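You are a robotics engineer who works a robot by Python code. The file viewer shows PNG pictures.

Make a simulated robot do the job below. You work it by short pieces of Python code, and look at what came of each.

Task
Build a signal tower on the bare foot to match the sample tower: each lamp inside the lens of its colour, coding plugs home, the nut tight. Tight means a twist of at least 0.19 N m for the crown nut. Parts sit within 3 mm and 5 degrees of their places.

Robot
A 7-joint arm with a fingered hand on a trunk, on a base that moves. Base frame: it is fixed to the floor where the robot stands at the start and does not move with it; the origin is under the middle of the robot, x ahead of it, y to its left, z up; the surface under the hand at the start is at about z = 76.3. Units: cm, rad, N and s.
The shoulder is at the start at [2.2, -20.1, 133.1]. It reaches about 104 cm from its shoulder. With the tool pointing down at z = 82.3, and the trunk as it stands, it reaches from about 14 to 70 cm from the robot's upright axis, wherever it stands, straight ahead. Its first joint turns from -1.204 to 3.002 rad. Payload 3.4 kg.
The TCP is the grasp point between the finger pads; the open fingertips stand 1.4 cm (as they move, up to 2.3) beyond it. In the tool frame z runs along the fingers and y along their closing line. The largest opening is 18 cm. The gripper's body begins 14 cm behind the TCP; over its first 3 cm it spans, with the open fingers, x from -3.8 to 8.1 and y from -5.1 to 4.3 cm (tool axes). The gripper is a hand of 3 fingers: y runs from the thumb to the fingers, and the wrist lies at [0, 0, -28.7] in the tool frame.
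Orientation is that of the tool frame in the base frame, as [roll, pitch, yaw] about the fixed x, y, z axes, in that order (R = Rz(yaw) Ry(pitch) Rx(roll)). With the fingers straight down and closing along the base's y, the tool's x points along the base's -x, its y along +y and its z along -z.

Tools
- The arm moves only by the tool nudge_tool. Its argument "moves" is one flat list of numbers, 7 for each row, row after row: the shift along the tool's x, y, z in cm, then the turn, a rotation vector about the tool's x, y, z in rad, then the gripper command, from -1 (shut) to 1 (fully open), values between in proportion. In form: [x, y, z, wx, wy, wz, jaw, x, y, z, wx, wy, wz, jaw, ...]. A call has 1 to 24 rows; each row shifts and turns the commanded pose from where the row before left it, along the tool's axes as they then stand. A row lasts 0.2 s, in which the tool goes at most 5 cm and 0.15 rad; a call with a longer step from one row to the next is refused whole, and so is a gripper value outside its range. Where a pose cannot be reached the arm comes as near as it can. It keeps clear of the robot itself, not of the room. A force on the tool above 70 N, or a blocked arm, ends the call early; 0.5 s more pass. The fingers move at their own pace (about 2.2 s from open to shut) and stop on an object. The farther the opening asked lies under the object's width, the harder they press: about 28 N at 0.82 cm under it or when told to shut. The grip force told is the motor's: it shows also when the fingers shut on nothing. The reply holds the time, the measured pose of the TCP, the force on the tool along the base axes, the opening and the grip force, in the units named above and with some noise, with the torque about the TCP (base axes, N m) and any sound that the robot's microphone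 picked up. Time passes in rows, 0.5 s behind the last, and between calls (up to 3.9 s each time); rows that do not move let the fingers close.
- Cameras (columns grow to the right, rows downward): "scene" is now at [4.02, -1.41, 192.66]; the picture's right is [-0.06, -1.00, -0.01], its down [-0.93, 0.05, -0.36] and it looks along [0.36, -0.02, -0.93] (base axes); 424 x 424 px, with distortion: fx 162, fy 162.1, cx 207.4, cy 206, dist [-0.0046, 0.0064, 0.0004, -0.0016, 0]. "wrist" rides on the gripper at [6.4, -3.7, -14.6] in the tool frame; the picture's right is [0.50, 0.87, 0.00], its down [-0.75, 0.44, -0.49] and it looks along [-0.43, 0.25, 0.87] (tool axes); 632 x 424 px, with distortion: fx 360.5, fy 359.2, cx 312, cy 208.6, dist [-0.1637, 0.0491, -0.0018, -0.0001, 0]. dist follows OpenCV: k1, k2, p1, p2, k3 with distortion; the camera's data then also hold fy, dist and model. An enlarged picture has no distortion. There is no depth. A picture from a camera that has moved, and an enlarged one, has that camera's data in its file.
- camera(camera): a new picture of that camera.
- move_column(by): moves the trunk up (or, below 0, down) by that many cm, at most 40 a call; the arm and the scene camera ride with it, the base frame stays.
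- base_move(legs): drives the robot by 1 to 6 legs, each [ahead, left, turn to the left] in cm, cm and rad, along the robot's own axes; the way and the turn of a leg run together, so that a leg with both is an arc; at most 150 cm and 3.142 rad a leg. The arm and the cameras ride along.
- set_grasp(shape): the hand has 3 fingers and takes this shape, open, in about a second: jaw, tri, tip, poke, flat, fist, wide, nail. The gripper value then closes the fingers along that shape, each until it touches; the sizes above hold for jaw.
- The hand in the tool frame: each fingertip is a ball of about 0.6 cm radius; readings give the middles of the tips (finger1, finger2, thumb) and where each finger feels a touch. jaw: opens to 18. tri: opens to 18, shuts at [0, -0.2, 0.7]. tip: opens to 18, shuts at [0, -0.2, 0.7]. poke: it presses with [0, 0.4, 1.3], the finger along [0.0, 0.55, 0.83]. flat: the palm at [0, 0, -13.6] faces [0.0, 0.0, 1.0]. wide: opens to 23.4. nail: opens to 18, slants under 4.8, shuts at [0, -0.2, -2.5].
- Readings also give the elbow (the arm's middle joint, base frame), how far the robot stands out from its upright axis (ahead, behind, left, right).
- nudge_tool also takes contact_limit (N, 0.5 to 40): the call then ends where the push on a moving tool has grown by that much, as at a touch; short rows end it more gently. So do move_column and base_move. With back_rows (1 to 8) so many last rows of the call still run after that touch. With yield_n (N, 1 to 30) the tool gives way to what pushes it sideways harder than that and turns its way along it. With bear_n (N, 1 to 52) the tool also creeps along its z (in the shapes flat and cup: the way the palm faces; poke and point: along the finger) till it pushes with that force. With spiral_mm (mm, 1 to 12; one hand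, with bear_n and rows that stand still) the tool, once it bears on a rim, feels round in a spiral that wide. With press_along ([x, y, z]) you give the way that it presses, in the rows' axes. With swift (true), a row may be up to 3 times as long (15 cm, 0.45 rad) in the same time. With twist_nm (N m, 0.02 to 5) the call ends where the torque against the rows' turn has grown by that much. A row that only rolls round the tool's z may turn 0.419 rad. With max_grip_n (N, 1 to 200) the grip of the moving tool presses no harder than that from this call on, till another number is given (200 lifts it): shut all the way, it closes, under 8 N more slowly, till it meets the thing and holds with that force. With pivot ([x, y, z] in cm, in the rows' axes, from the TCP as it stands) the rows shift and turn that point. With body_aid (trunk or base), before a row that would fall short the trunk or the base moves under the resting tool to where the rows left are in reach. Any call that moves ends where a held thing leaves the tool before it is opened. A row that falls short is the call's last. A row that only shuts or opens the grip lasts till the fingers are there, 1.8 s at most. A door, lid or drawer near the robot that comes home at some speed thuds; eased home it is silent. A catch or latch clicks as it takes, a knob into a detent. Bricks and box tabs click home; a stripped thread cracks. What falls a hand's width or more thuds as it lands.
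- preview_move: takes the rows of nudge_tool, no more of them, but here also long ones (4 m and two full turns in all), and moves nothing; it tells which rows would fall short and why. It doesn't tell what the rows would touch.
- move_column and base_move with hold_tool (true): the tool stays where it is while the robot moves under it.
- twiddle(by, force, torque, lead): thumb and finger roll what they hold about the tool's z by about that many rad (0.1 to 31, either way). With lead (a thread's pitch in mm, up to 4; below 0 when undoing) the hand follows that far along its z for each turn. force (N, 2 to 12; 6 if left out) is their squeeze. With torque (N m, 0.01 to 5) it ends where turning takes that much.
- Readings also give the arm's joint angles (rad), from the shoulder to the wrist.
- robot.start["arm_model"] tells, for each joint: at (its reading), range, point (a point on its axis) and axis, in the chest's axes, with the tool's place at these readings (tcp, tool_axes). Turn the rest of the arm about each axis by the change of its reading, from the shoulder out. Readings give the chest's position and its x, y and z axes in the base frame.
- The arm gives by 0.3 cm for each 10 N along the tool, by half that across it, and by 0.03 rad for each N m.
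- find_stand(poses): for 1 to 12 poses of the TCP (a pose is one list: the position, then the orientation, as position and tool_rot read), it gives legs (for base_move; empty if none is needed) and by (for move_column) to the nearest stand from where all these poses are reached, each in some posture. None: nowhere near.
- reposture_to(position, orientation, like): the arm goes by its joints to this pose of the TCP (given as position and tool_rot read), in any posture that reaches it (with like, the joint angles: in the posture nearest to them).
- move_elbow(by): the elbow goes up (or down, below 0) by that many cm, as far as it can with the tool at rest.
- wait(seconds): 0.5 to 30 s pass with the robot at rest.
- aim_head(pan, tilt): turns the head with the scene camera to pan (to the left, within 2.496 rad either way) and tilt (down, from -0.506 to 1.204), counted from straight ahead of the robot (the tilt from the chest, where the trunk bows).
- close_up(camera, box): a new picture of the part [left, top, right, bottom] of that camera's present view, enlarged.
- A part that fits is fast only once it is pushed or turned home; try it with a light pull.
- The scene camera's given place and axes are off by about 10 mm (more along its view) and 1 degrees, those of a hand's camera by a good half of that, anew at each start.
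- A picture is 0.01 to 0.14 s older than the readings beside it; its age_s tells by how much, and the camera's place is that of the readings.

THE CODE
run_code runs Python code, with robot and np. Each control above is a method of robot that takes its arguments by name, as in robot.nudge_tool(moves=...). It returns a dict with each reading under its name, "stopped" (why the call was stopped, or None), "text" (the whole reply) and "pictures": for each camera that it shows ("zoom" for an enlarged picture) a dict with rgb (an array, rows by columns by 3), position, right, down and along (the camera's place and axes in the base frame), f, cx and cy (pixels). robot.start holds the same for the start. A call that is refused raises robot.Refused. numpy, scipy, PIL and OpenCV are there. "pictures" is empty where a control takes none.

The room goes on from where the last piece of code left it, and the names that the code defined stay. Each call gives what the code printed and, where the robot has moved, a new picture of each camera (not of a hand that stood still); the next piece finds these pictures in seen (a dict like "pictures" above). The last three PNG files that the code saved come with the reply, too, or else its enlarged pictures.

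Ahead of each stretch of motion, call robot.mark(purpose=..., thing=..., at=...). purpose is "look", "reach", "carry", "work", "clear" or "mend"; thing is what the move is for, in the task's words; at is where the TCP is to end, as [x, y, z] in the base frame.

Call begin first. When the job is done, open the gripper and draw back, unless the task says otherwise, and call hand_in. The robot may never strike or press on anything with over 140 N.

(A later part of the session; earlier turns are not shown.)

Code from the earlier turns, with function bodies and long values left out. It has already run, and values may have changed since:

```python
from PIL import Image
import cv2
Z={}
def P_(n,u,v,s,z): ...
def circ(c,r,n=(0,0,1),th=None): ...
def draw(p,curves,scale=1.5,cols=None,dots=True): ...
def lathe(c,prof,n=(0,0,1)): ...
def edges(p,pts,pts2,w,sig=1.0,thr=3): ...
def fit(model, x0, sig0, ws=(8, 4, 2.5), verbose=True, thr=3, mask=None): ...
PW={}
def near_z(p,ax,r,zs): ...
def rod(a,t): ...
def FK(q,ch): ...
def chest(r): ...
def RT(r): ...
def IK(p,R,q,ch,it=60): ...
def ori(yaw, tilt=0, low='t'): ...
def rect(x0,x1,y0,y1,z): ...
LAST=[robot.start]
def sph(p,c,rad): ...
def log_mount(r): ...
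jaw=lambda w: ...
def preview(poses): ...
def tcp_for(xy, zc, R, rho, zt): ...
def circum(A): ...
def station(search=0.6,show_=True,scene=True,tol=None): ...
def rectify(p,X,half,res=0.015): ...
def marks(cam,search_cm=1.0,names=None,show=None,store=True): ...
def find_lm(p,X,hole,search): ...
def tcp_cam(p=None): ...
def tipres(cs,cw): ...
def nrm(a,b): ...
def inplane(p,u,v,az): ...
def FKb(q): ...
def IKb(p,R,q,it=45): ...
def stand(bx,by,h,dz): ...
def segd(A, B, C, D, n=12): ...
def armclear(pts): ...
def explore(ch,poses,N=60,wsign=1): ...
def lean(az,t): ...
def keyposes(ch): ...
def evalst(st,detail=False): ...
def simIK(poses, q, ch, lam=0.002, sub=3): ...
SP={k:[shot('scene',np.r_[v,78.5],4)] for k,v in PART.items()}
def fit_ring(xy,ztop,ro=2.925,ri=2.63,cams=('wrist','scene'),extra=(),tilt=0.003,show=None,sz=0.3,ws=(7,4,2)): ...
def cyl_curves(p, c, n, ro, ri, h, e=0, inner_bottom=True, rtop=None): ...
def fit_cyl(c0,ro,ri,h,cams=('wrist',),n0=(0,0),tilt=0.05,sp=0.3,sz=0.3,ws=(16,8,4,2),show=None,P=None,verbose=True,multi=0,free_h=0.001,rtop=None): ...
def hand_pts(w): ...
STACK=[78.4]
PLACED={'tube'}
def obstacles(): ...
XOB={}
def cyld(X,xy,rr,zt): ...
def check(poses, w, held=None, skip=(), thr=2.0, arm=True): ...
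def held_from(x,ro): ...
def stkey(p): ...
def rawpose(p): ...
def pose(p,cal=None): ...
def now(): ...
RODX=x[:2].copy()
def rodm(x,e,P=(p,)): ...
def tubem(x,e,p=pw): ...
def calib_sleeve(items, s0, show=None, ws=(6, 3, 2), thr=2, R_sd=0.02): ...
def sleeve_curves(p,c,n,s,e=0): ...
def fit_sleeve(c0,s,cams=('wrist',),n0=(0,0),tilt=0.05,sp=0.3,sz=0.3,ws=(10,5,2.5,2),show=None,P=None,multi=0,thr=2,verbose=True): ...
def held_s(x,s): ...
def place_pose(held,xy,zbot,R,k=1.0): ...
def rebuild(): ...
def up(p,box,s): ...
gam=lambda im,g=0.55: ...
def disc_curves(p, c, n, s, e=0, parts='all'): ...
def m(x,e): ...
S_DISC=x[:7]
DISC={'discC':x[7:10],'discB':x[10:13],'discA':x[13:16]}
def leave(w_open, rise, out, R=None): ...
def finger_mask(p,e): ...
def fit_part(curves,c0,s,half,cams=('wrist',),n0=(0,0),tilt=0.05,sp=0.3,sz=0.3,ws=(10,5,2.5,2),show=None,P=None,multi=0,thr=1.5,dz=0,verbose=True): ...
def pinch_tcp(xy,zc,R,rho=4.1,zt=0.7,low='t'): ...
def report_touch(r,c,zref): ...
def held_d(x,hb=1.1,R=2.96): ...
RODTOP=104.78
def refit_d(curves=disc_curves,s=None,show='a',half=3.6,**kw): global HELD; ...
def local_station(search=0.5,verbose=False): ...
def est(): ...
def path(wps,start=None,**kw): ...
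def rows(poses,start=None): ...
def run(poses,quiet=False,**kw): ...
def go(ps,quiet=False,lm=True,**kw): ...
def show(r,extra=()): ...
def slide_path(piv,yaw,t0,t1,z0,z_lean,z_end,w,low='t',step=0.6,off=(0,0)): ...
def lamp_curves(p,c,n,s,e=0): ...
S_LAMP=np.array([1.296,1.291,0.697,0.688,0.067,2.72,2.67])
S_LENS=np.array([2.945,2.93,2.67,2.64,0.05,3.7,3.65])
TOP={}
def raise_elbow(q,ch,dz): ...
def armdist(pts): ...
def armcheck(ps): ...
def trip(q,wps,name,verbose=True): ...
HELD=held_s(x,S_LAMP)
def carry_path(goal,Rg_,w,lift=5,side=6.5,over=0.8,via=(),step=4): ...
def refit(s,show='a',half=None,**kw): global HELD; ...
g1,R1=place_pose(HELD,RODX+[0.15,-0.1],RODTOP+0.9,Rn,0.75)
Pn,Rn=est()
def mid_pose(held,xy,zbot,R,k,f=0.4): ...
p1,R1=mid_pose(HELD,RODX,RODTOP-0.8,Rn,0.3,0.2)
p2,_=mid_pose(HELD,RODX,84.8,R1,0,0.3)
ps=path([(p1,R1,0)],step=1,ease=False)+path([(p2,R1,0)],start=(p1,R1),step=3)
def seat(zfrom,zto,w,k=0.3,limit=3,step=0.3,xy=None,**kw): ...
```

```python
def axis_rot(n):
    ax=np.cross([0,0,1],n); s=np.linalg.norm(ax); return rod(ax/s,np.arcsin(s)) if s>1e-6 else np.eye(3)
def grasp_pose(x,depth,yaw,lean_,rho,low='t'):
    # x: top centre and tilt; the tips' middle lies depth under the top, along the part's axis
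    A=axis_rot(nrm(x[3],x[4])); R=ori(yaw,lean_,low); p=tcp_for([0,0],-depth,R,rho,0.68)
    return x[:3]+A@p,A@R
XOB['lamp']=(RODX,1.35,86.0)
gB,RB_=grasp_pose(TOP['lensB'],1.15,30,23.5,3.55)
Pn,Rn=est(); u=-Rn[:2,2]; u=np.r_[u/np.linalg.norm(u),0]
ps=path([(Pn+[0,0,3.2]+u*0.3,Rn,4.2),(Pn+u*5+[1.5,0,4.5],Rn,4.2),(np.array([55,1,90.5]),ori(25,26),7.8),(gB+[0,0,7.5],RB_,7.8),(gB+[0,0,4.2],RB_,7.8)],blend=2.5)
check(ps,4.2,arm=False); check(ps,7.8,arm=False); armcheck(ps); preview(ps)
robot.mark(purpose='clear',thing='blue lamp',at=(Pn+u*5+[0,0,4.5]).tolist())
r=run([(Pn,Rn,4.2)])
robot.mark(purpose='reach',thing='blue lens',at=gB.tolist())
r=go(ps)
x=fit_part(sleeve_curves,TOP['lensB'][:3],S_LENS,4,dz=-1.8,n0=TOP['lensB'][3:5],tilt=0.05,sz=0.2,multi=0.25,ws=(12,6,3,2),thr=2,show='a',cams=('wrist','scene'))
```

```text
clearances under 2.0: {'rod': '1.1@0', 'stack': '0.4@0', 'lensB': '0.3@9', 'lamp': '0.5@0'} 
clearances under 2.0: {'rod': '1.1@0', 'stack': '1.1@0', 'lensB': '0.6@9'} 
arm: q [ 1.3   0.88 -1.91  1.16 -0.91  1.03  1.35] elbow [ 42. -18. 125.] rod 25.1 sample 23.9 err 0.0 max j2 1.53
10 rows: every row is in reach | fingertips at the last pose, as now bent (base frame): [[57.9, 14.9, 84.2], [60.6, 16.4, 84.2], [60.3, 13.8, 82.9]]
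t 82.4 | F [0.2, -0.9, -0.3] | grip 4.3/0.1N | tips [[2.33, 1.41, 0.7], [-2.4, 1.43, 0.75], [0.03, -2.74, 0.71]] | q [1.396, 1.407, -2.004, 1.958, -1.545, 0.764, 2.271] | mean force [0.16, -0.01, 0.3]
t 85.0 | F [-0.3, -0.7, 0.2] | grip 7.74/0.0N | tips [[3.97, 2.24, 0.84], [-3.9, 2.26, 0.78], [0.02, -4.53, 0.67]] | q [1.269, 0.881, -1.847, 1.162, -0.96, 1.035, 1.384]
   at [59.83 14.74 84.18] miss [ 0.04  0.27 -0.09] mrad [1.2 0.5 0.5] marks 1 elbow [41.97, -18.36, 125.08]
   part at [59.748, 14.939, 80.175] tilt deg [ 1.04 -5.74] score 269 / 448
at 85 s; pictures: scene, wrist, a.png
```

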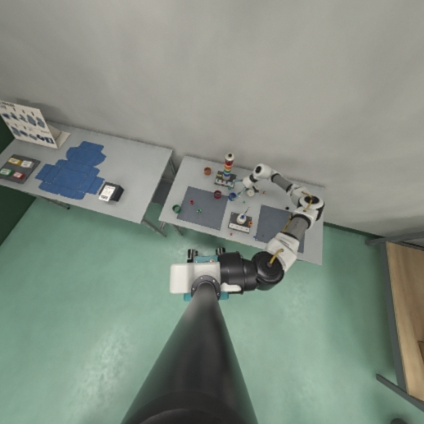

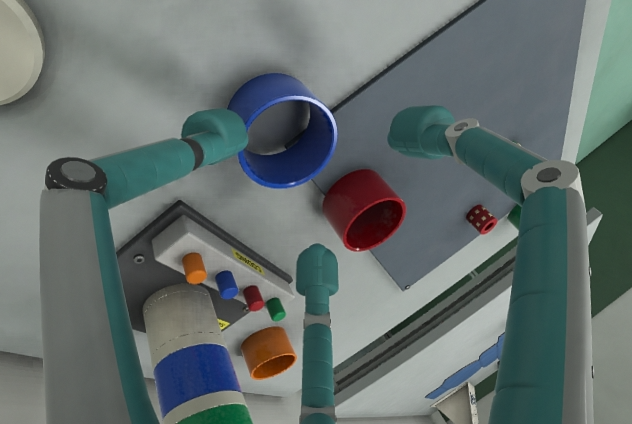

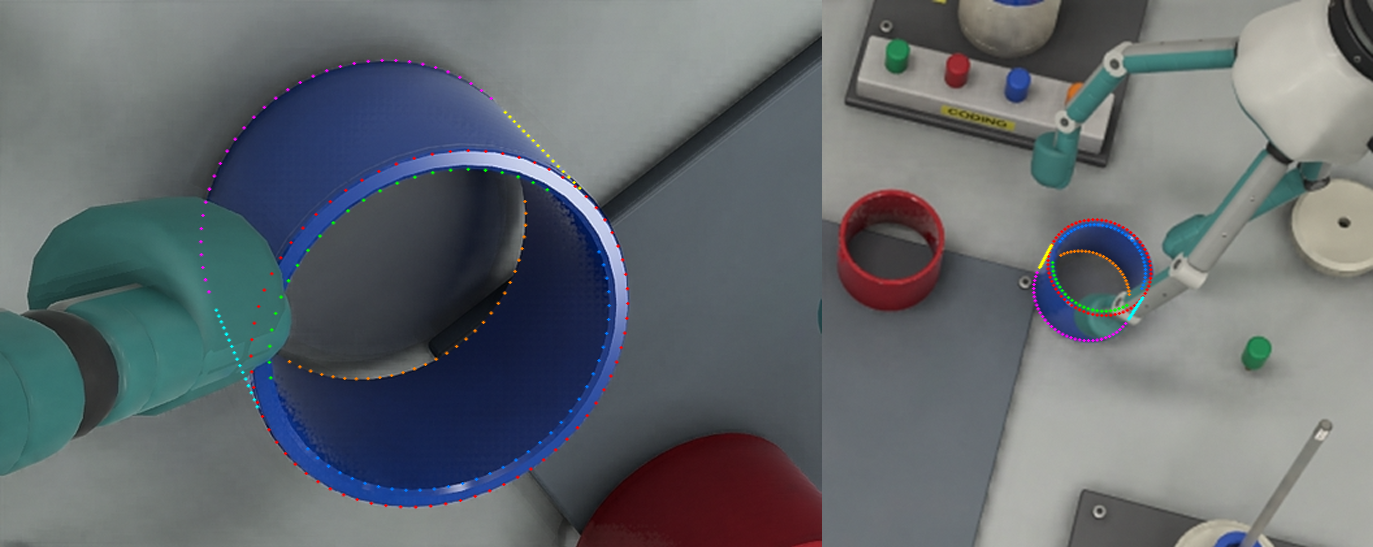

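```python
PL=[fit_part.P[0],PW['lens'],SP['lensB'][1]]
for p in PL: p.pop('arc',None)
def m(y,e): return [(p,a) for i,p in enumerate(PL) for a in sleeve_curves(p,y[7:10]+(y[12:15] if i==0 else 0),nrm(y[10],y[11]),y[:7],e)]
y=fit(m,np.r_[S_LENS,59.72,14.75,80.35,0.02,-0.1,0,0.1,-0.1],[.005,.04,.04,.04,.04,.1,.1,.2,.2,.2,.05,.05,.08,.08,.08],ws=(9,5,3,2),thr=2,mask=finger_mask)
print(np.degrees(y[10:12])); Image.fromarray(np.hstack([draw(q,[a for p,a in m(y,0) if p is q],1) for q in PL])).save('a.png')
Image.fromarray(gam(cv2.resize(PL[0]['rgb'],None,fx=2.2,fy=2.2,interpolation=cv2.INTER_CUBIC),0.7)).save('b.png')
```

```text
fit [2.952, 2.944, 2.697, 2.644, 0.052, 3.744, 3.667, 59.665, 14.921, 80.21, 0.012, -0.104, 0.074, 0.113, -0.15] n 602 in 562 med 0.27
[ 0.7  -5.95]
at 85 s; pictures: a.png, b.png
```

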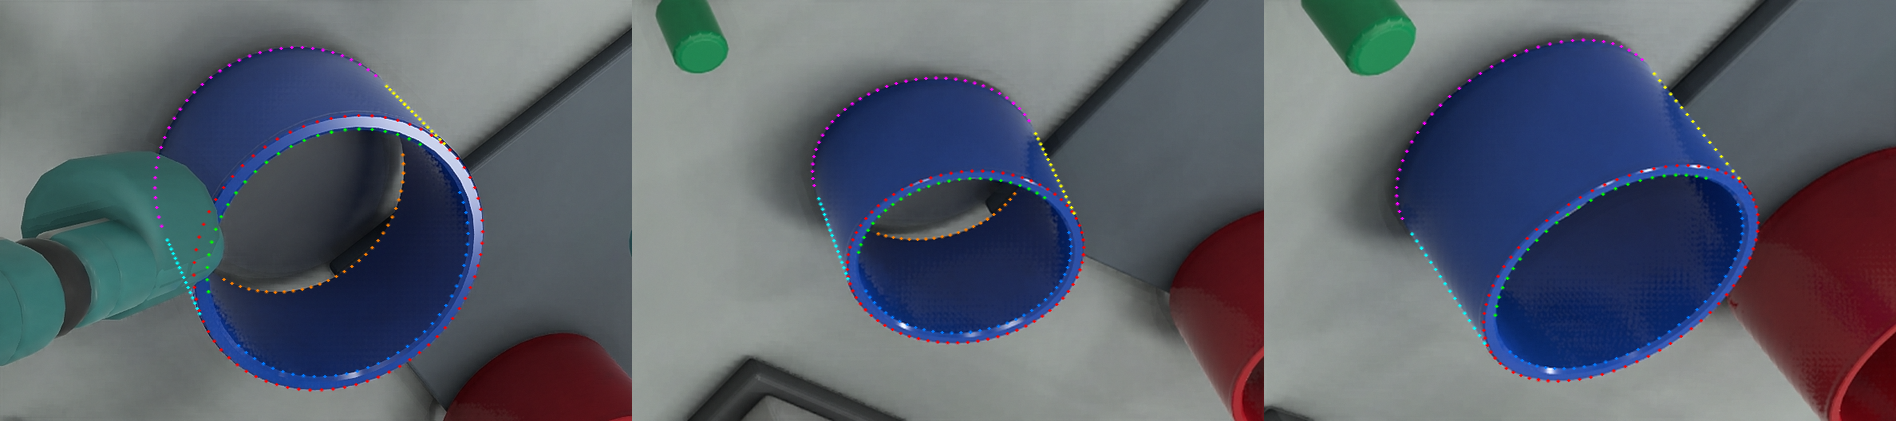

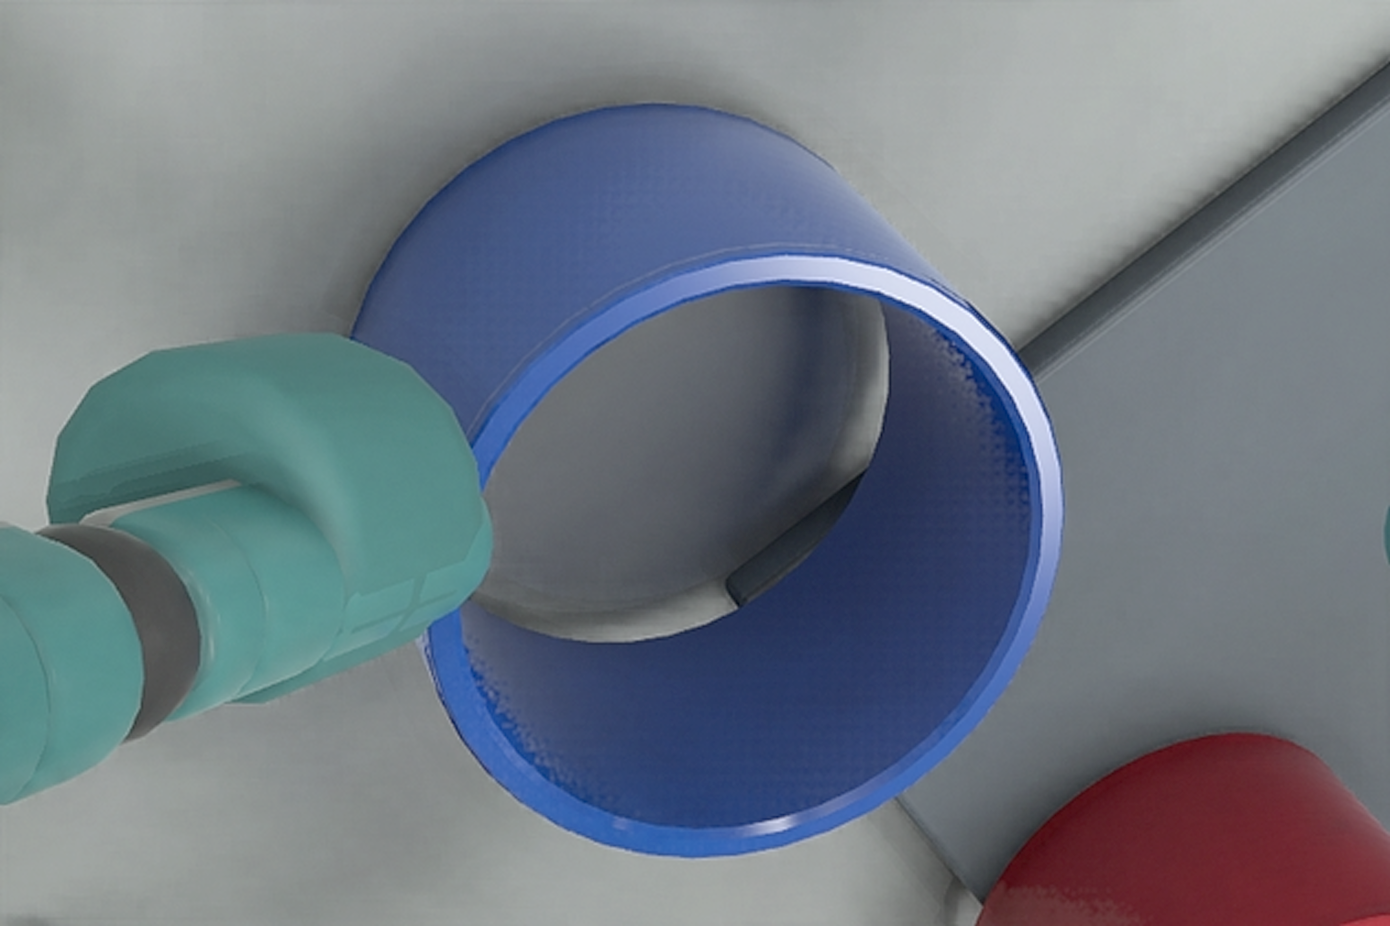

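```python
S_LENS=y[:7].copy(); XL=np.r_[y[7:10]+y[12:15]*0.8,y[10:12]]
gB,RB_=grasp_pose(XL,1.12,28,23.5,3.55); nB=nrm(XL[3],XL[4])
ps=path([(gB+nB*3,RB_,7.7),(gB+nB*0.3,RB_,7.7)],step=2.5)+[(gB,RB_,6.8),(gB,RB_,0.0)]
check(ps,7.7,arm=False)
r=go(ps,max_grip_n=9)
x=fit_part(sleeve_curves,XL[:3],S_LENS,4,dz=-1.8,n0=XL[3:5],tilt=0.08,sz=0.2,multi=0.2,ws=(12,6,3,2),thr=2,show='a'); report_touch(r,x,x[2]-3.78)
HELD=held_s(x,S_LENS); print(HELD, np.degrees(np.arccos(-HELD[1][2])))
```

```text
clearances under 2.0: {'lensB': '0.2@0'} 
t 87.3 | F [-0.4, -0.5, -0.2] | grip 5.71/9.2N | tips [[3.0, 1.74, 0.66], [-3.04, 1.72, 0.76], [0.09, -3.39, 0.68]] | q [1.199, 0.876, -1.841, 1.148, -0.953, 0.932, 1.361] | touch [[2.55, 1.61, 0.66], [-2.66, 1.55, 0.7], [0.08, -3.14, 0.78]]
   at [59.72 14.56 79.68] miss [-0.2  -0.13  0.13] mrad [-1.   2.6 -3.8] marks 1 elbow [41.52, -18.5, 122.18]
   part at [59.587, 14.781, 80.288] tilt deg [ 0.82 -6.97] score 173 / 220
   fingertips radius [3.39 3.44 2.89] height [3.34 3.45 0.93]
   touch radius [2.94 3.03 2.62] height [3.29 3.41 0.96]
(array([-0.04, -0.93,  3.08]), array([ 0.01,  0.38, -0.92]), np.float64(2.951945641457977), np.float64(3.7739145213089684)) 22.566604880914642
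at 87 s; pictures: scene, wrist, a.png
```

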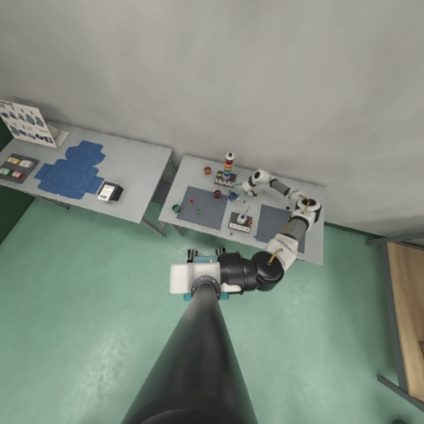

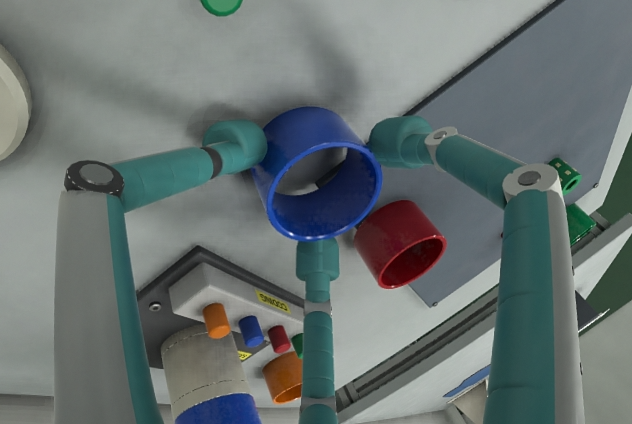

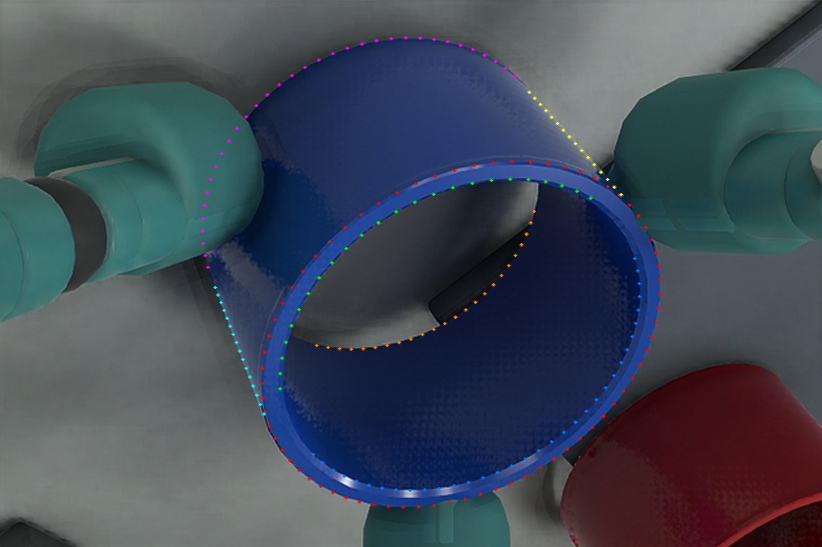

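```python
PLACED.add('lensB')
def over_and_down(zbot,R,w,k=0.75,lift=5,side=8.5,via=(),step=4,off=(0,0)):
    Pn,Rn=est(); top,R1=place_pose(HELD,RODX+off,RODTOP+2.3,R,k); bot,_=place_pose(HELD,RODX+off,zbot,R1,0)
    prev=via[-1][0] if via else Pn; d=(top-prev)[:2]; d/=np.linalg.norm(d)
    return path([(Pn+[0,0,lift],Rn,w)]+list(via)+[(top-np.r_[d*side,0.3],R1,w),(top,R1,w),(bot,R1,w)],step=step,blend=2.2)
Pn,Rn=est(); _,Rup=place_pose(HELD,RODX,0,Rn,1)
ps=over_and_down(83.95,Rup,0); check(ps,5.7,HELD,arm=False,skip=('stack','lamp')); armcheck(ps); preview(ps)
robot.mark(purpose='carry',thing='blue lens',at=place_pose(HELD,RODX,82.7,Rup,0)[0].tolist())
r=go(ps); x=refit(S_LENS)
```

```text
clearances under 2.0: {'rod': '1.4@16'} 
arm: q [ 1.46  1.36 -2.04  1.84 -1.31  0.92  1.71] elbow [ 32. -32. 130.] rod 23.9 sample 24.5 err 0.0 max j2 1.49
18 rows: every row is in reach | fingertips at the last pose, as now bent (base frame): [[40.3, 4.1, 87.2], [45.6, 6.9, 87.1], [45.2, 1.2, 85.2]]
t 91.5 | F [-1.1, 0.4, 0.3] | grip 5.69/9.2N | tips [[2.9, 1.74, 0.65], [-3.04, 1.77, 0.66], [0.09, -3.39, 0.68]] | q [1.501, 1.356, -2.072, 1.862, -1.321, 0.916, 1.74] | touch [[2.68, 1.61, 0.71], [-2.58, 1.61, 0.57], [0.06, -2.99, 0.8]]
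   at [43.71  3.62 87.04] miss [-0.03 -0.27 -0.11] mrad [ 1.3 -2.7  0.1] marks 4 elbow [31.75, -32.15, 130.35]
   part at [43.569, 3.932, 87.643] tilt deg [ 0.1  -1.23] score 151 / 222
   bottom centre [43.562, 4.013, 83.87] off the rod [-0.049, -0.171] in tool [-0.07 -0.83  3.09] [ 0.01  0.37 -0.93] lean 21.4
at 91 s; pictures: scene, wrist, a.png
```

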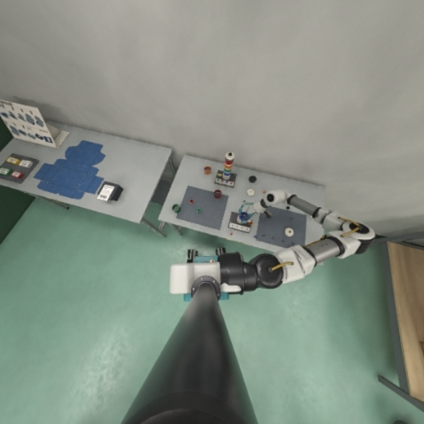

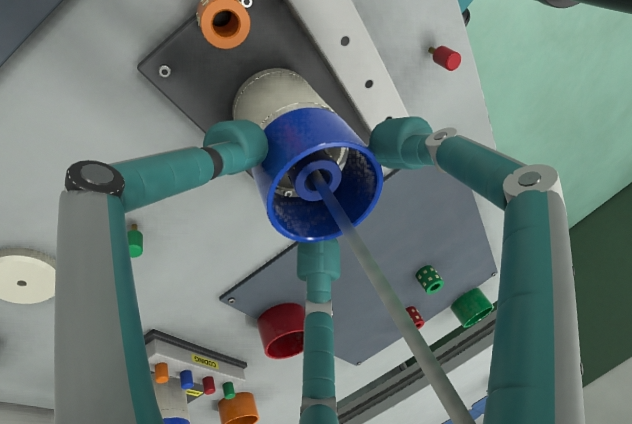

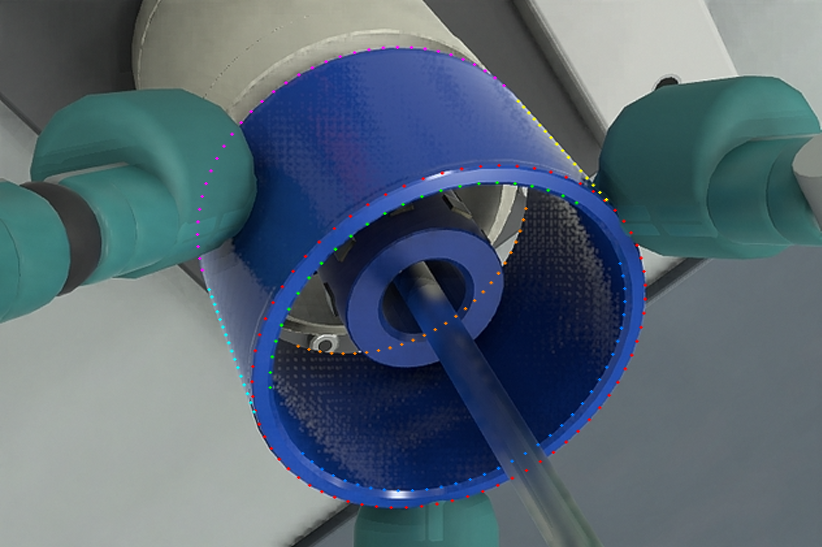

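```python
r=seat(83.45,82.35,0,k=0.7,limit=4); x=refit(S_LENS)
```

```text
STOP stopped in row 5: the force on the tool changed by as much as was aske | t 93.3 | F [-0.8, -1.0, 1.2] | grip 5.73/9.0N | tips [[2.88, 1.79, 0.72], [-3.04, 1.77, 0.66], [0.03, -3.28, 0.6]] | q [1.482, 1.326, -2.075, 1.848, -1.342, 0.895, 1.765] | touch [[2.56, 1.8, 0.72], [-2.73, 1.72, 0.69], [0.05, -3.0, 0.77]]
   at [43.82  3.94 85.84] miss [ 0.06  0.1  -0.  ] mrad [ 1.5 -0.4  0.2] marks 4 elbow [32.52, -31.66, 130.01]
   part at [43.666, 4.284, 86.521] tilt deg [0.25 0.19] score 159 / 222
   bottom centre [43.65, 4.271, 82.747] off the rod [0.038, 0.086] in tool [-0.04 -0.81  3.01] [ 0.01  0.37 -0.93] lean 21.9
at 93 s; pictures: scene, wrist, a.png
```

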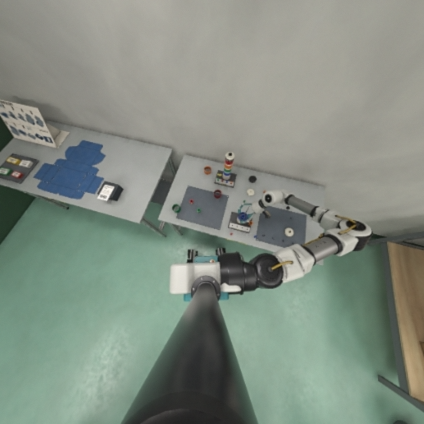

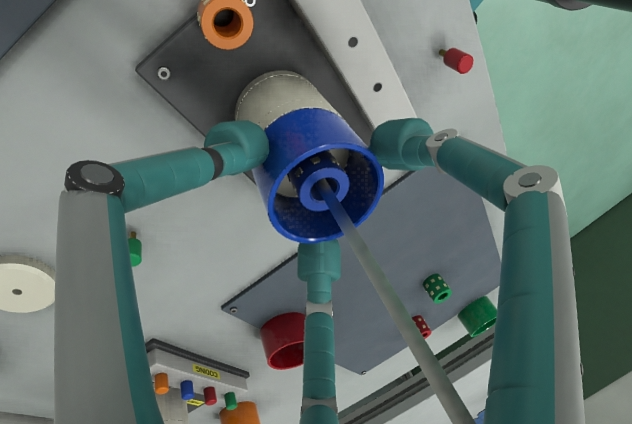

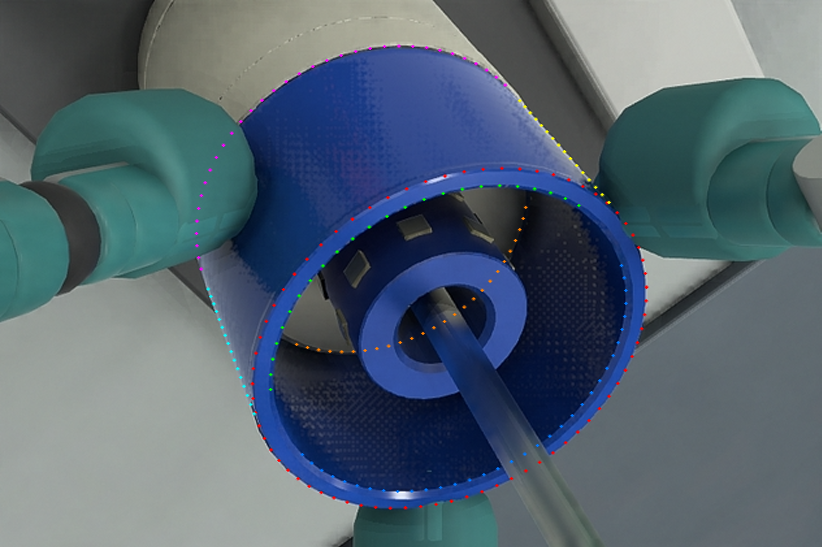

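```python
STACK[0]=86.55; XOB.pop('lamp',None)
for i,(u_,v_) in enumerate([(188,294),(349,383),(501,467),(644,546)]):
    Z['w5'].pop('stk',None); XOB['post%d'%i]=(P_('w5',u_,v_,1.5,78.2)[:2],0.7,78.3)
XOB['post4']=(P_('w4',627,376,1.5,77.9)[:2],0.8,78.3); print(XOB)
def leave_wps(w,rise=3.0,out=7):
    Pn,Rn=est(); u=-Rn[:2,2]; u=np.r_[u/np.linalg.norm(u),0]
    return Pn,Rn,u,[(Pn+[0,0,rise]+u*0.15,Rn,w),(Pn+u*out+[0,0,rise+1.5],Rn,w)]
Pn,Rn,u,wl=leave_wps(7.7,3.4,7)
Rv=ori(15,0); g=pinch_tcp(DISC['discC'][:2],77.6,Rv,4.05)
ps=path(wl+[(g+[0,1,8],Rv,8.4),(g+[0,0,2.6],Rv,8.4)],blend=2.5); check(ps,7.7,arm=False); armcheck(ps); preview(ps)
robot.mark(purpose='clear',thing='blue lens',at=wl[-1][0].tolist())
r=run([(Pn,Rn,7.7)])
robot.mark(purpose='reach',thing='second lamp disc',at=g.tolist())
r=go(ps)
x=fit_part(disc_curves,DISC['discC'],S_DISC,3.6,tilt=0.002,sz=0.1,ws=(10,5,3,2),multi=0.15,show='a'); XD=x
```

```text
{'post0': (array([ 38.08, -35.01]), 0.7, 78.3), 'post1': (array([ 37.8 , -28.02]), 0.7, 78.3), 'post2': (array([ 37.52, -21.03]), 0.7, 78.3), 'post3': (array([ 37.25, -14.05]), 0.7, 78.3), 'post4': (array([ 56.24, -31.31]), 0.8, 78.3)}
clearances under 2.0: {'rod': '1.3@0', 'stack': '0.6@0', 'discC': '1.3@11'} 
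arm: q [ 1.53  1.75 -2.18  1.51 -1.52  0.92  1.39] elbow [ 18. -39. 131.] rod 30.5 sample 41.0 err 0.0 max j2 1.82
12 rows: every row is in reach | fingertips at the last pose, as now bent (base frame): [[42.4, -31.5, 80.4], [48.1, -30.0, 80.4], [46.5, -35.7, 80.5]]
t 94.6 | F [0.0, -0.4, -0.3] | grip 7.66/0.1N | tips [[3.96, 2.19, 0.68], [-3.91, 2.25, 0.62], [0.06, -4.47, 0.68]] | q [1.482, 1.326, -2.075, 1.848, -1.342, 0.894, 1.765] | mean force [0.0, -0.29, 0.64]
t 97.9 | F [1.0, -0.2, -0.4] | grip 8.3/0.0N | tips [[4.1, 2.38, 0.69], [-4.24, 2.31, 0.71], [-0.06, -4.81, 0.8]] | q [1.37, 1.768, -2.002, 1.573, -1.534, 0.937, 1.443]
   at [ 45.62 -32.41  81.02] miss [0.03 0.25 0.12] mrad [-2.5  2.8  0.6] marks 0 elbow [17.2, -38.82, 131.3]
   part at [45.079, -30.537, 78.002] tilt deg [ 0.   -0.12] score 198 / 227
at 98 s; pictures: scene, wrist, a.png
```

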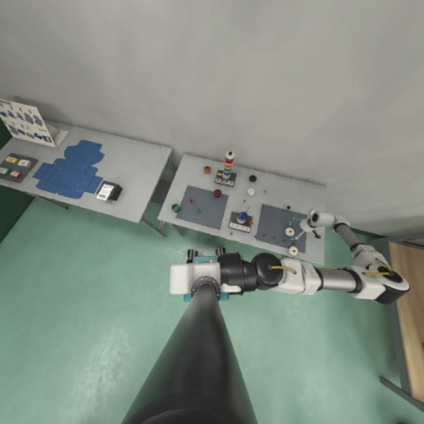

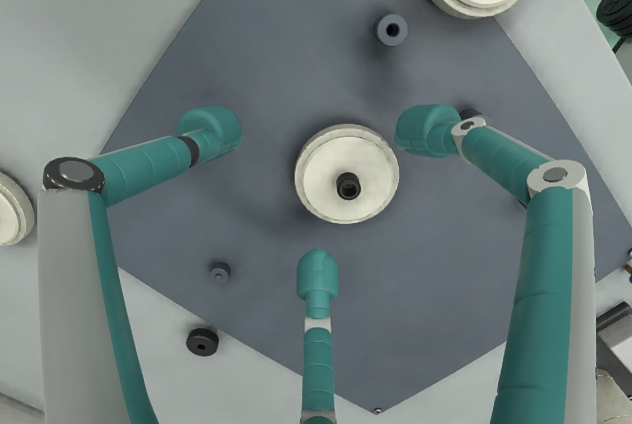

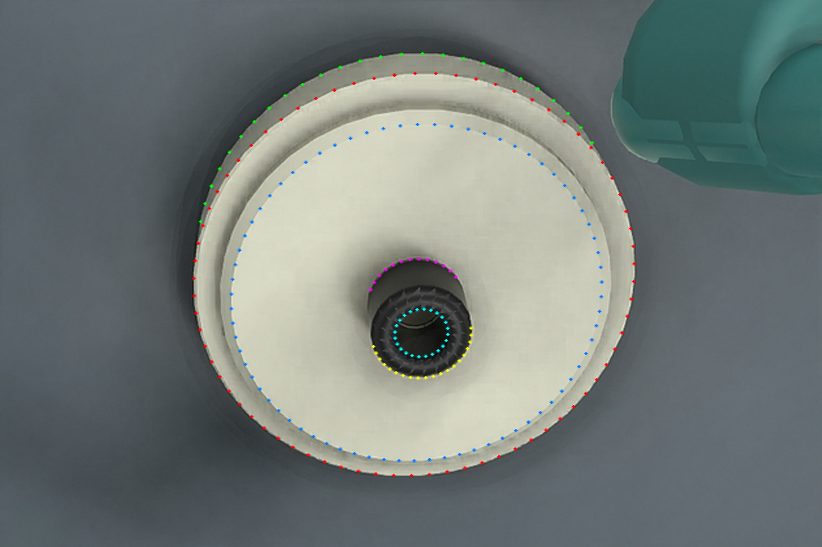

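```python
g=pinch_tcp(XD[:2],XD[2]-0.45,Rv,4.05)
r=go(path([(g,Rv,8.4)],step=1.3)+[(g,Rv,5.2)],max_grip_n=10)
def pinch_fit(s=None,curves=disc_curves,show='a',dz=0.45,hb=1.1,n0=(0,0)):
    global HELD
    r=LAST[0]; Pt,Rt=now(); T=np.array(r['fingertips']); c0=Pt+Rt@(T[:2].mean(0)+[0,0.1,0])+[0,0,dz]
    x=fit_part(curves,c0,S_DISC if s is None else s,3.6,n0=n0,tilt=0.05,sz=0.2,ws=(10,5,3,2),multi=0.2,show=show); report_touch(r,x,x[2]-1.0)
    HELD=held_d(x,hb); print('   in tool',HELD[:2]); return x
x=pinch_fit()
```

```text
t 100.7 | F [1.6, -0.6, 2.4] | grip 5.6/0.0N | tips [[3.43, 1.65, 0.77], [-3.37, 1.85, 0.86], [-0.01, -3.19, 0.64]] | q [1.314, 1.709, -2.054, 1.517, -1.482, 0.824, 1.422] | touch [[3.06, 1.75, 0.85], [-3.02, 1.82, 0.8], None]
   at [ 45.62 -32.65  78.46] miss [ 0.02 -0.15  0.21] mrad [ 0.8 -1.5 -0.1] marks 1 elbow [19.29, -37.97, 131.52]
   part at [45.158, -30.915, 78.069] tilt deg [ 0.21 -0.08] score 176 / 227
   fingertips radius [3.43 3.37 4.98] height [0.62 0.54 0.75]
   touch radius [3.06 3.02] height [0.54 0.6 ]
   in tool (array([0.  , 1.8 , 1.49]), array([-0., -0., -1.]))
at 101 s; pictures: scene, wrist, a.png
```

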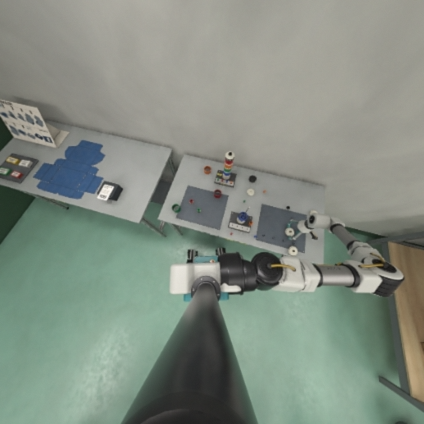

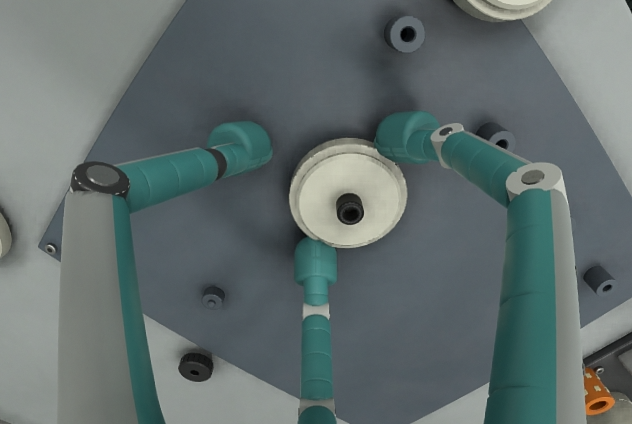

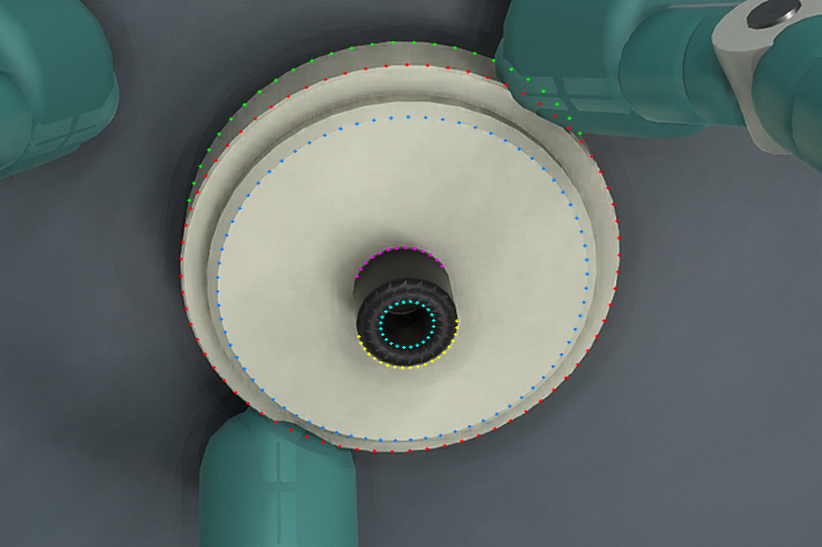

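```python
P,R=est(); r=go([(P,R,4.7)],max_grip_n=10); x=pinch_fit()
```

```text
t 102.2 | F [1.1, 0.7, -0.3] | grip 5.01/9.5N | tips [[3.33, 1.3, 0.71], [-3.41, 1.38, 0.66], [0.03, -2.21, 0.54]] | q [1.314, 1.707, -2.056, 1.517, -1.482, 0.822, 1.424] | mean force [0.2, 0.21, 0.82] | touch [[2.95, 1.3, 0.71], [-3.01, 1.29, 0.7], [-0.01, -1.59, 0.56]]
   at [ 45.6  -32.66  78.36] miss [-0.01 -0.09  0.  ] mrad [-1.4 -1.   0.1] marks 2 elbow [19.29, -37.97, 131.52]
   part at [45.261, -31.38, 78.073] tilt deg [-0.04  0.15] score 177 / 227
   fingertips radius [3.33 3.41 3.54] height [0.57 0.63 0.75]
   touch radius [2.95 3.01 2.92] height [0.57 0.59 0.73]
   in tool (array([-0.  ,  1.32,  1.39]), array([-0.,  0., -1.]))
at 102 s; pictures: scene, wrist, a.png
```

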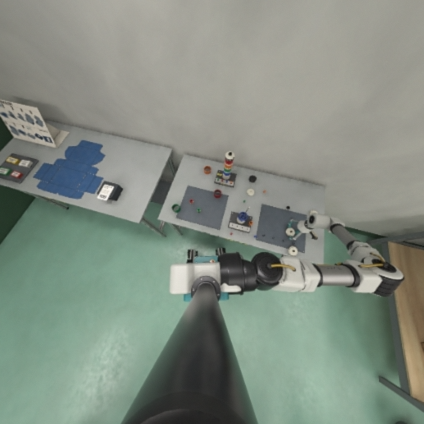

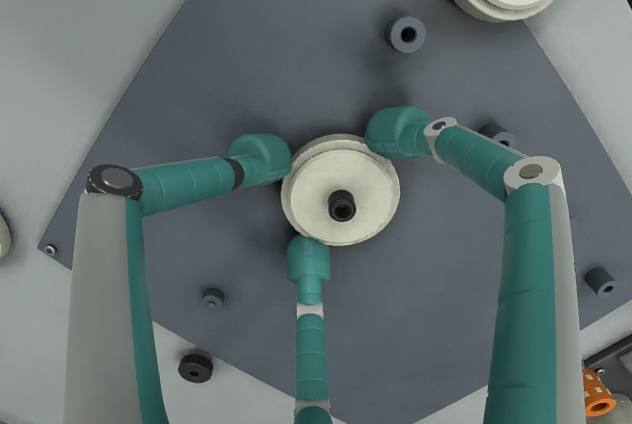

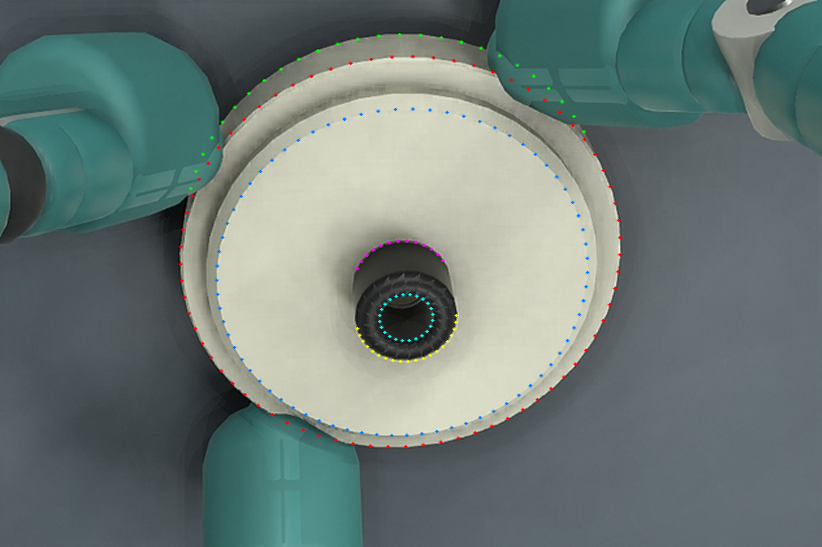

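```python
PLACED.add('discC')
Pn,Rn=est(); H2=(HELD[0]+[0,0.15,0],)+HELD[1:]
g1,R1=place_pose(H2,RODX+[0.15,0.1],RODTOP+0.75,Rn,1.0)
ps=carry_path(g1,R1,4.7,step=3.8,over=0.9); check(ps,5.6,HELD,arm=False); armcheck(ps); preview(ps)
robot.mark(purpose='carry',thing='second lamp disc',at=place_pose(HELD,RODX,86.5,ori(15,17),0)[0].tolist())
r=go(ps,max_grip_n=6.5); x=pinch_fit(); x=refit_d(cams=('wrist',))
```

```text
clearances under 2.0: {'held-rod': '1.9@13'} 
arm: q [ 1.58  1.31 -1.48  2.13 -1.52  1.65  2.47] elbow [ 33. -31. 133.] rod 35.3 sample 48.8 err 0.0 max j2 1.82
15 rows: every row is in reach | fingertips at the last pose, as now bent (base frame): [[40.6, 3.3, 106.2], [47.0, 5.1, 106.2], [44.6, 0.9, 106.4]]
STOP stopped in row 10: the held thing left the tool; the commanded pose is | t 104.5 | F [-0.2, -0.4, -0.7] | grip 5.0/6.6N | tips [[3.33, 1.3, 0.71], [-3.41, 1.38, 0.66], [-0.04, -2.32, 0.59]] | q [1.396, 1.763, -1.593, 2.026, -1.637, 1.375, 1.927] | touch [[2.87, 1.33, 0.68], [-3.01, 1.3, 0.74], None]
   at [ 44.92 -16.58  97.55] miss [-0.02 -0.12  0.13] mrad [-3.4 -4.9 -0.4] marks 6 elbow [18.08, -38.46, 133.9]
   part at [44.608, -15.302, 97.224] tilt deg [-0.26  1.21] score 165 / 227
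   fingertips radius [3.36 3.38 3.64] height [0.6  0.68 0.75]
   touch radius [2.9  2.98] height [0.63 0.6 ]
   in tool (array([-0.02,  1.3 ,  1.42]), array([-0.01,  0.02, -1.  ]))
   part at [44.603, -15.309, 97.238] tilt deg [-0.14  1.4 ] score 166 / 227
   bottom centre [44.606, -15.336, 96.139] off the rod [0.994, -19.521] in tool [-0.01  1.29  1.41] [-0.01  0.02 -1.  ]
at 105 s; pictures: scene, wrist, a.png
```

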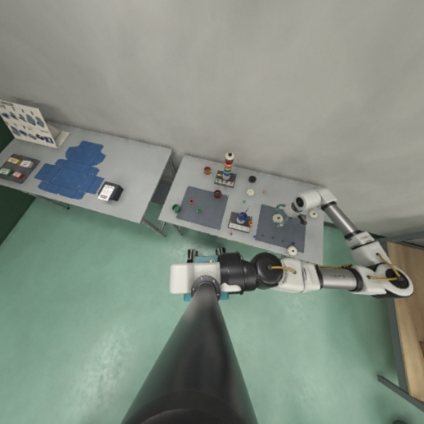

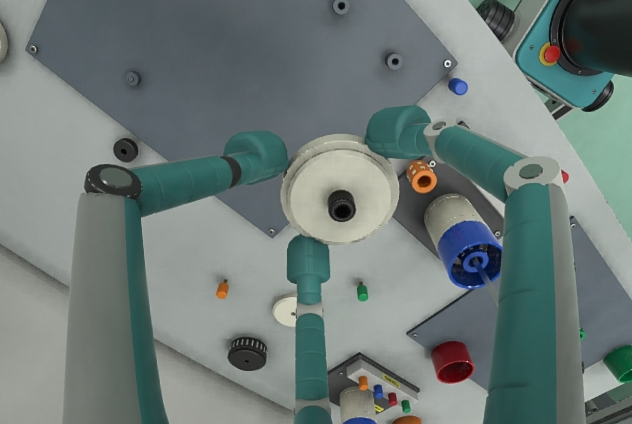

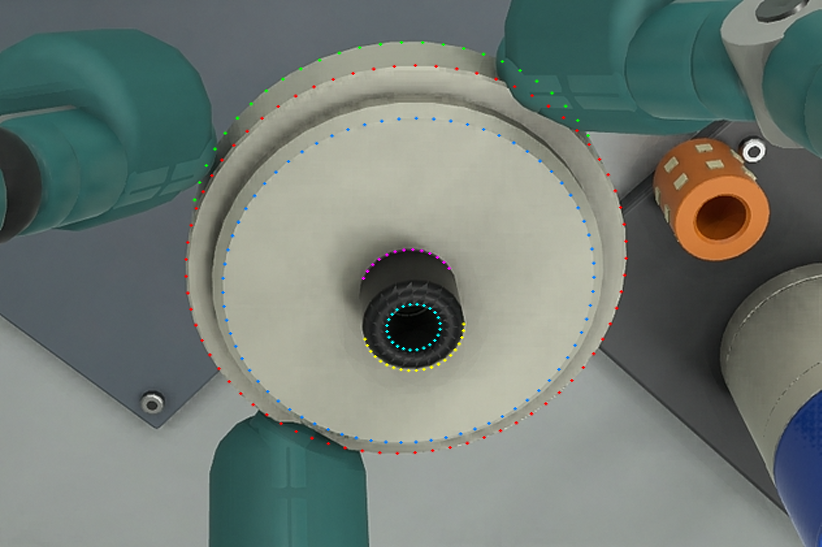

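```python
Pn,Rn=est(); g1,R1=place_pose(HELD,RODX+[0.08,0.08],RODTOP+0.7,Rn,1.0)
d=(g1-Pn)[:2]; d/=np.linalg.norm(d)
ps=path([(g1-np.r_[d*6.5,-1.6],R1,4.7),(g1+[0,0,0.9],R1,4.7),(g1,R1,4.7)],step=3.8,blend=2.5); check(ps,5.6,HELD,arm=False); armcheck(ps)
r=go(ps); x=refit_d(cams=('wrist',))
```

```text
clearances under 2.0: {'held-rod': '1.8@6'} 
arm: q [ 1.52  1.33 -1.44  2.14 -1.54  1.62  2.46] elbow [ 33. -31. 133.] rod 35.5 sample 49.1 err 0.0 max j2 1.75
t 107.9 | F [0.0, 0.3, 0.1] | grip 5.0/6.5N | tips [[3.33, 1.3, 0.71], [-3.41, 1.38, 0.66], [-0.04, -2.32, 0.59]] | q [1.459, 1.314, -1.384, 2.149, -1.557, 1.632, 2.489] | touch [[2.9, 1.3, 0.7], [-3.05, 1.35, 0.78], None]
   at [ 44.11   2.91 106.9 ] miss [ 0.1  -0.07  0.04] mrad [-3.5  1.   0.6] marks 8 elbow [33.12, -31.02, 133.23]
   part at [43.796, 4.198, 106.608] tilt deg [-0.04  0.02] score 159 / 227
   bottom centre [43.797, 4.198, 105.508] off the rod [0.185, 0.013] in tool [-0.02  1.3   1.41] [-0.01  0.02 -1.  ]
at 108 s; pictures: scene, wrist, a.png
```

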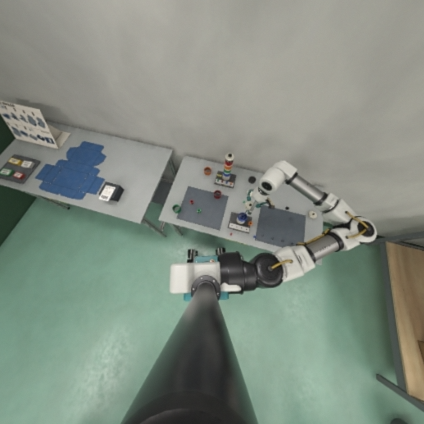

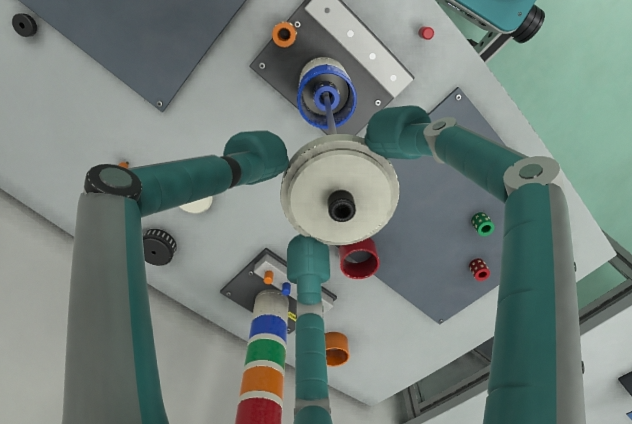

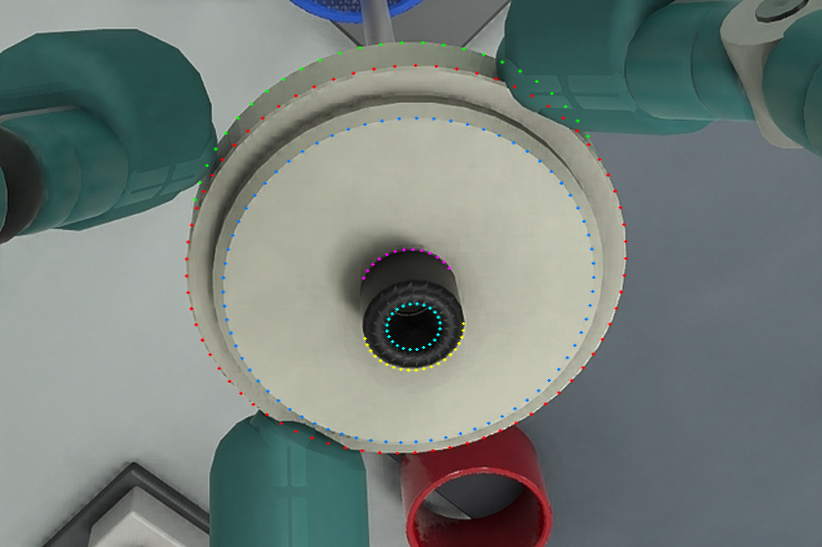

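```python
def thread(w,depth=3.0,limit=3,k=1.0):
    Pn,Rn=est(); g1,R1=place_pose(HELD,RODX,RODTOP+0.2,Rn,k)
    ps=[(g1,R1,w)]+path([(g1-[0,0,depth],R1,w)],start=(g1,R1),step=0.35,ease=False)
    return go(ps,contact_limit=limit)
r=thread(4.7,2.6)
if not r['stopped']:
    piv=np.array([-0.02,1.45,0.7]); Pn,Rn=est(); z0=(Pn+Rn@piv)[2]; t0=np.degrees(np.arcsin(Rn[:2,2]@np.array([-np.sin(np.radians(15)),np.cos(np.radians(15))])))
    print(z0,t0)
    ps=slide_path(piv,15,t0,17.5,z0,94.5,88.3,4.7,step=1.4); check(ps,5.0,skip=('stack',),arm=False); armcheck(ps)
    r=go(ps)
    P,R=now(); x=fit_part(disc_curves,np.r_[RODX,(P+R@piv)[2]+0.4],S_DISC,3.6,tilt=0.03,multi=0.1,ws=(8,4,2.5,2),show='a'); report_touch(r,x,x[2]-1)
```

```text
t 110.4 | F [-0.2, 1.4, 0.2] | grip 5.0/6.6N | tips [[3.33, 1.3, 0.71], [-3.41, 1.38, 0.66], [-0.04, -2.32, 0.59]] | q [1.4, 1.319, -1.41, 2.157, -1.613, 1.571, 2.489] | touch [[2.92, 1.48, 0.74], [-3.01, 1.27, 0.78], None]
   at [ 43.88   2.94 103.77] miss [-0.04  0.04  0.01] mrad [-2.1  0.1  0.2] marks 6 elbow [32.93, -31.08, 132.67]
103.09644484947222 0.9814937671659392
clearances under 2.0: {'rod': '1.4@9'} 
arm: q [ 1.09  1.42 -1.59  1.93 -1.54  0.97  2.08] elbow [ 29. -34. 130.] rod 30.9 sample 43.2 err 0.0 max j2 1.48
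t 113.0 | F [0.8, 1.8, -0.1] | grip 5.04/6.4N | tips [[3.32, 1.39, 0.73], [-3.41, 1.38, 0.66], [-0.04, -2.32, 0.59]] | q [1.1, 1.428, -1.562, 1.97, -1.553, 0.997, 2.117] | touch [[2.98, 1.37, 0.71], [-2.99, 1.4, 0.67], None]
   at [43.97  2.7  88.58] miss [-0.04  0.06  0.05] mrad [ 0.8 -4.   3.8] marks 7 elbow [29.07, -33.8, 129.11]
   part at [43.58, 4.196, 88.711] tilt deg [ 0.06 -0.11] score 148 / 227
   fingertips radius [3.34 3.39 3.58] height [ 0.57  0.66 -0.39]
   touch radius [3.   2.97] height [0.59 0.66]
at 113 s; pictures: scene, wrist, a.png
```

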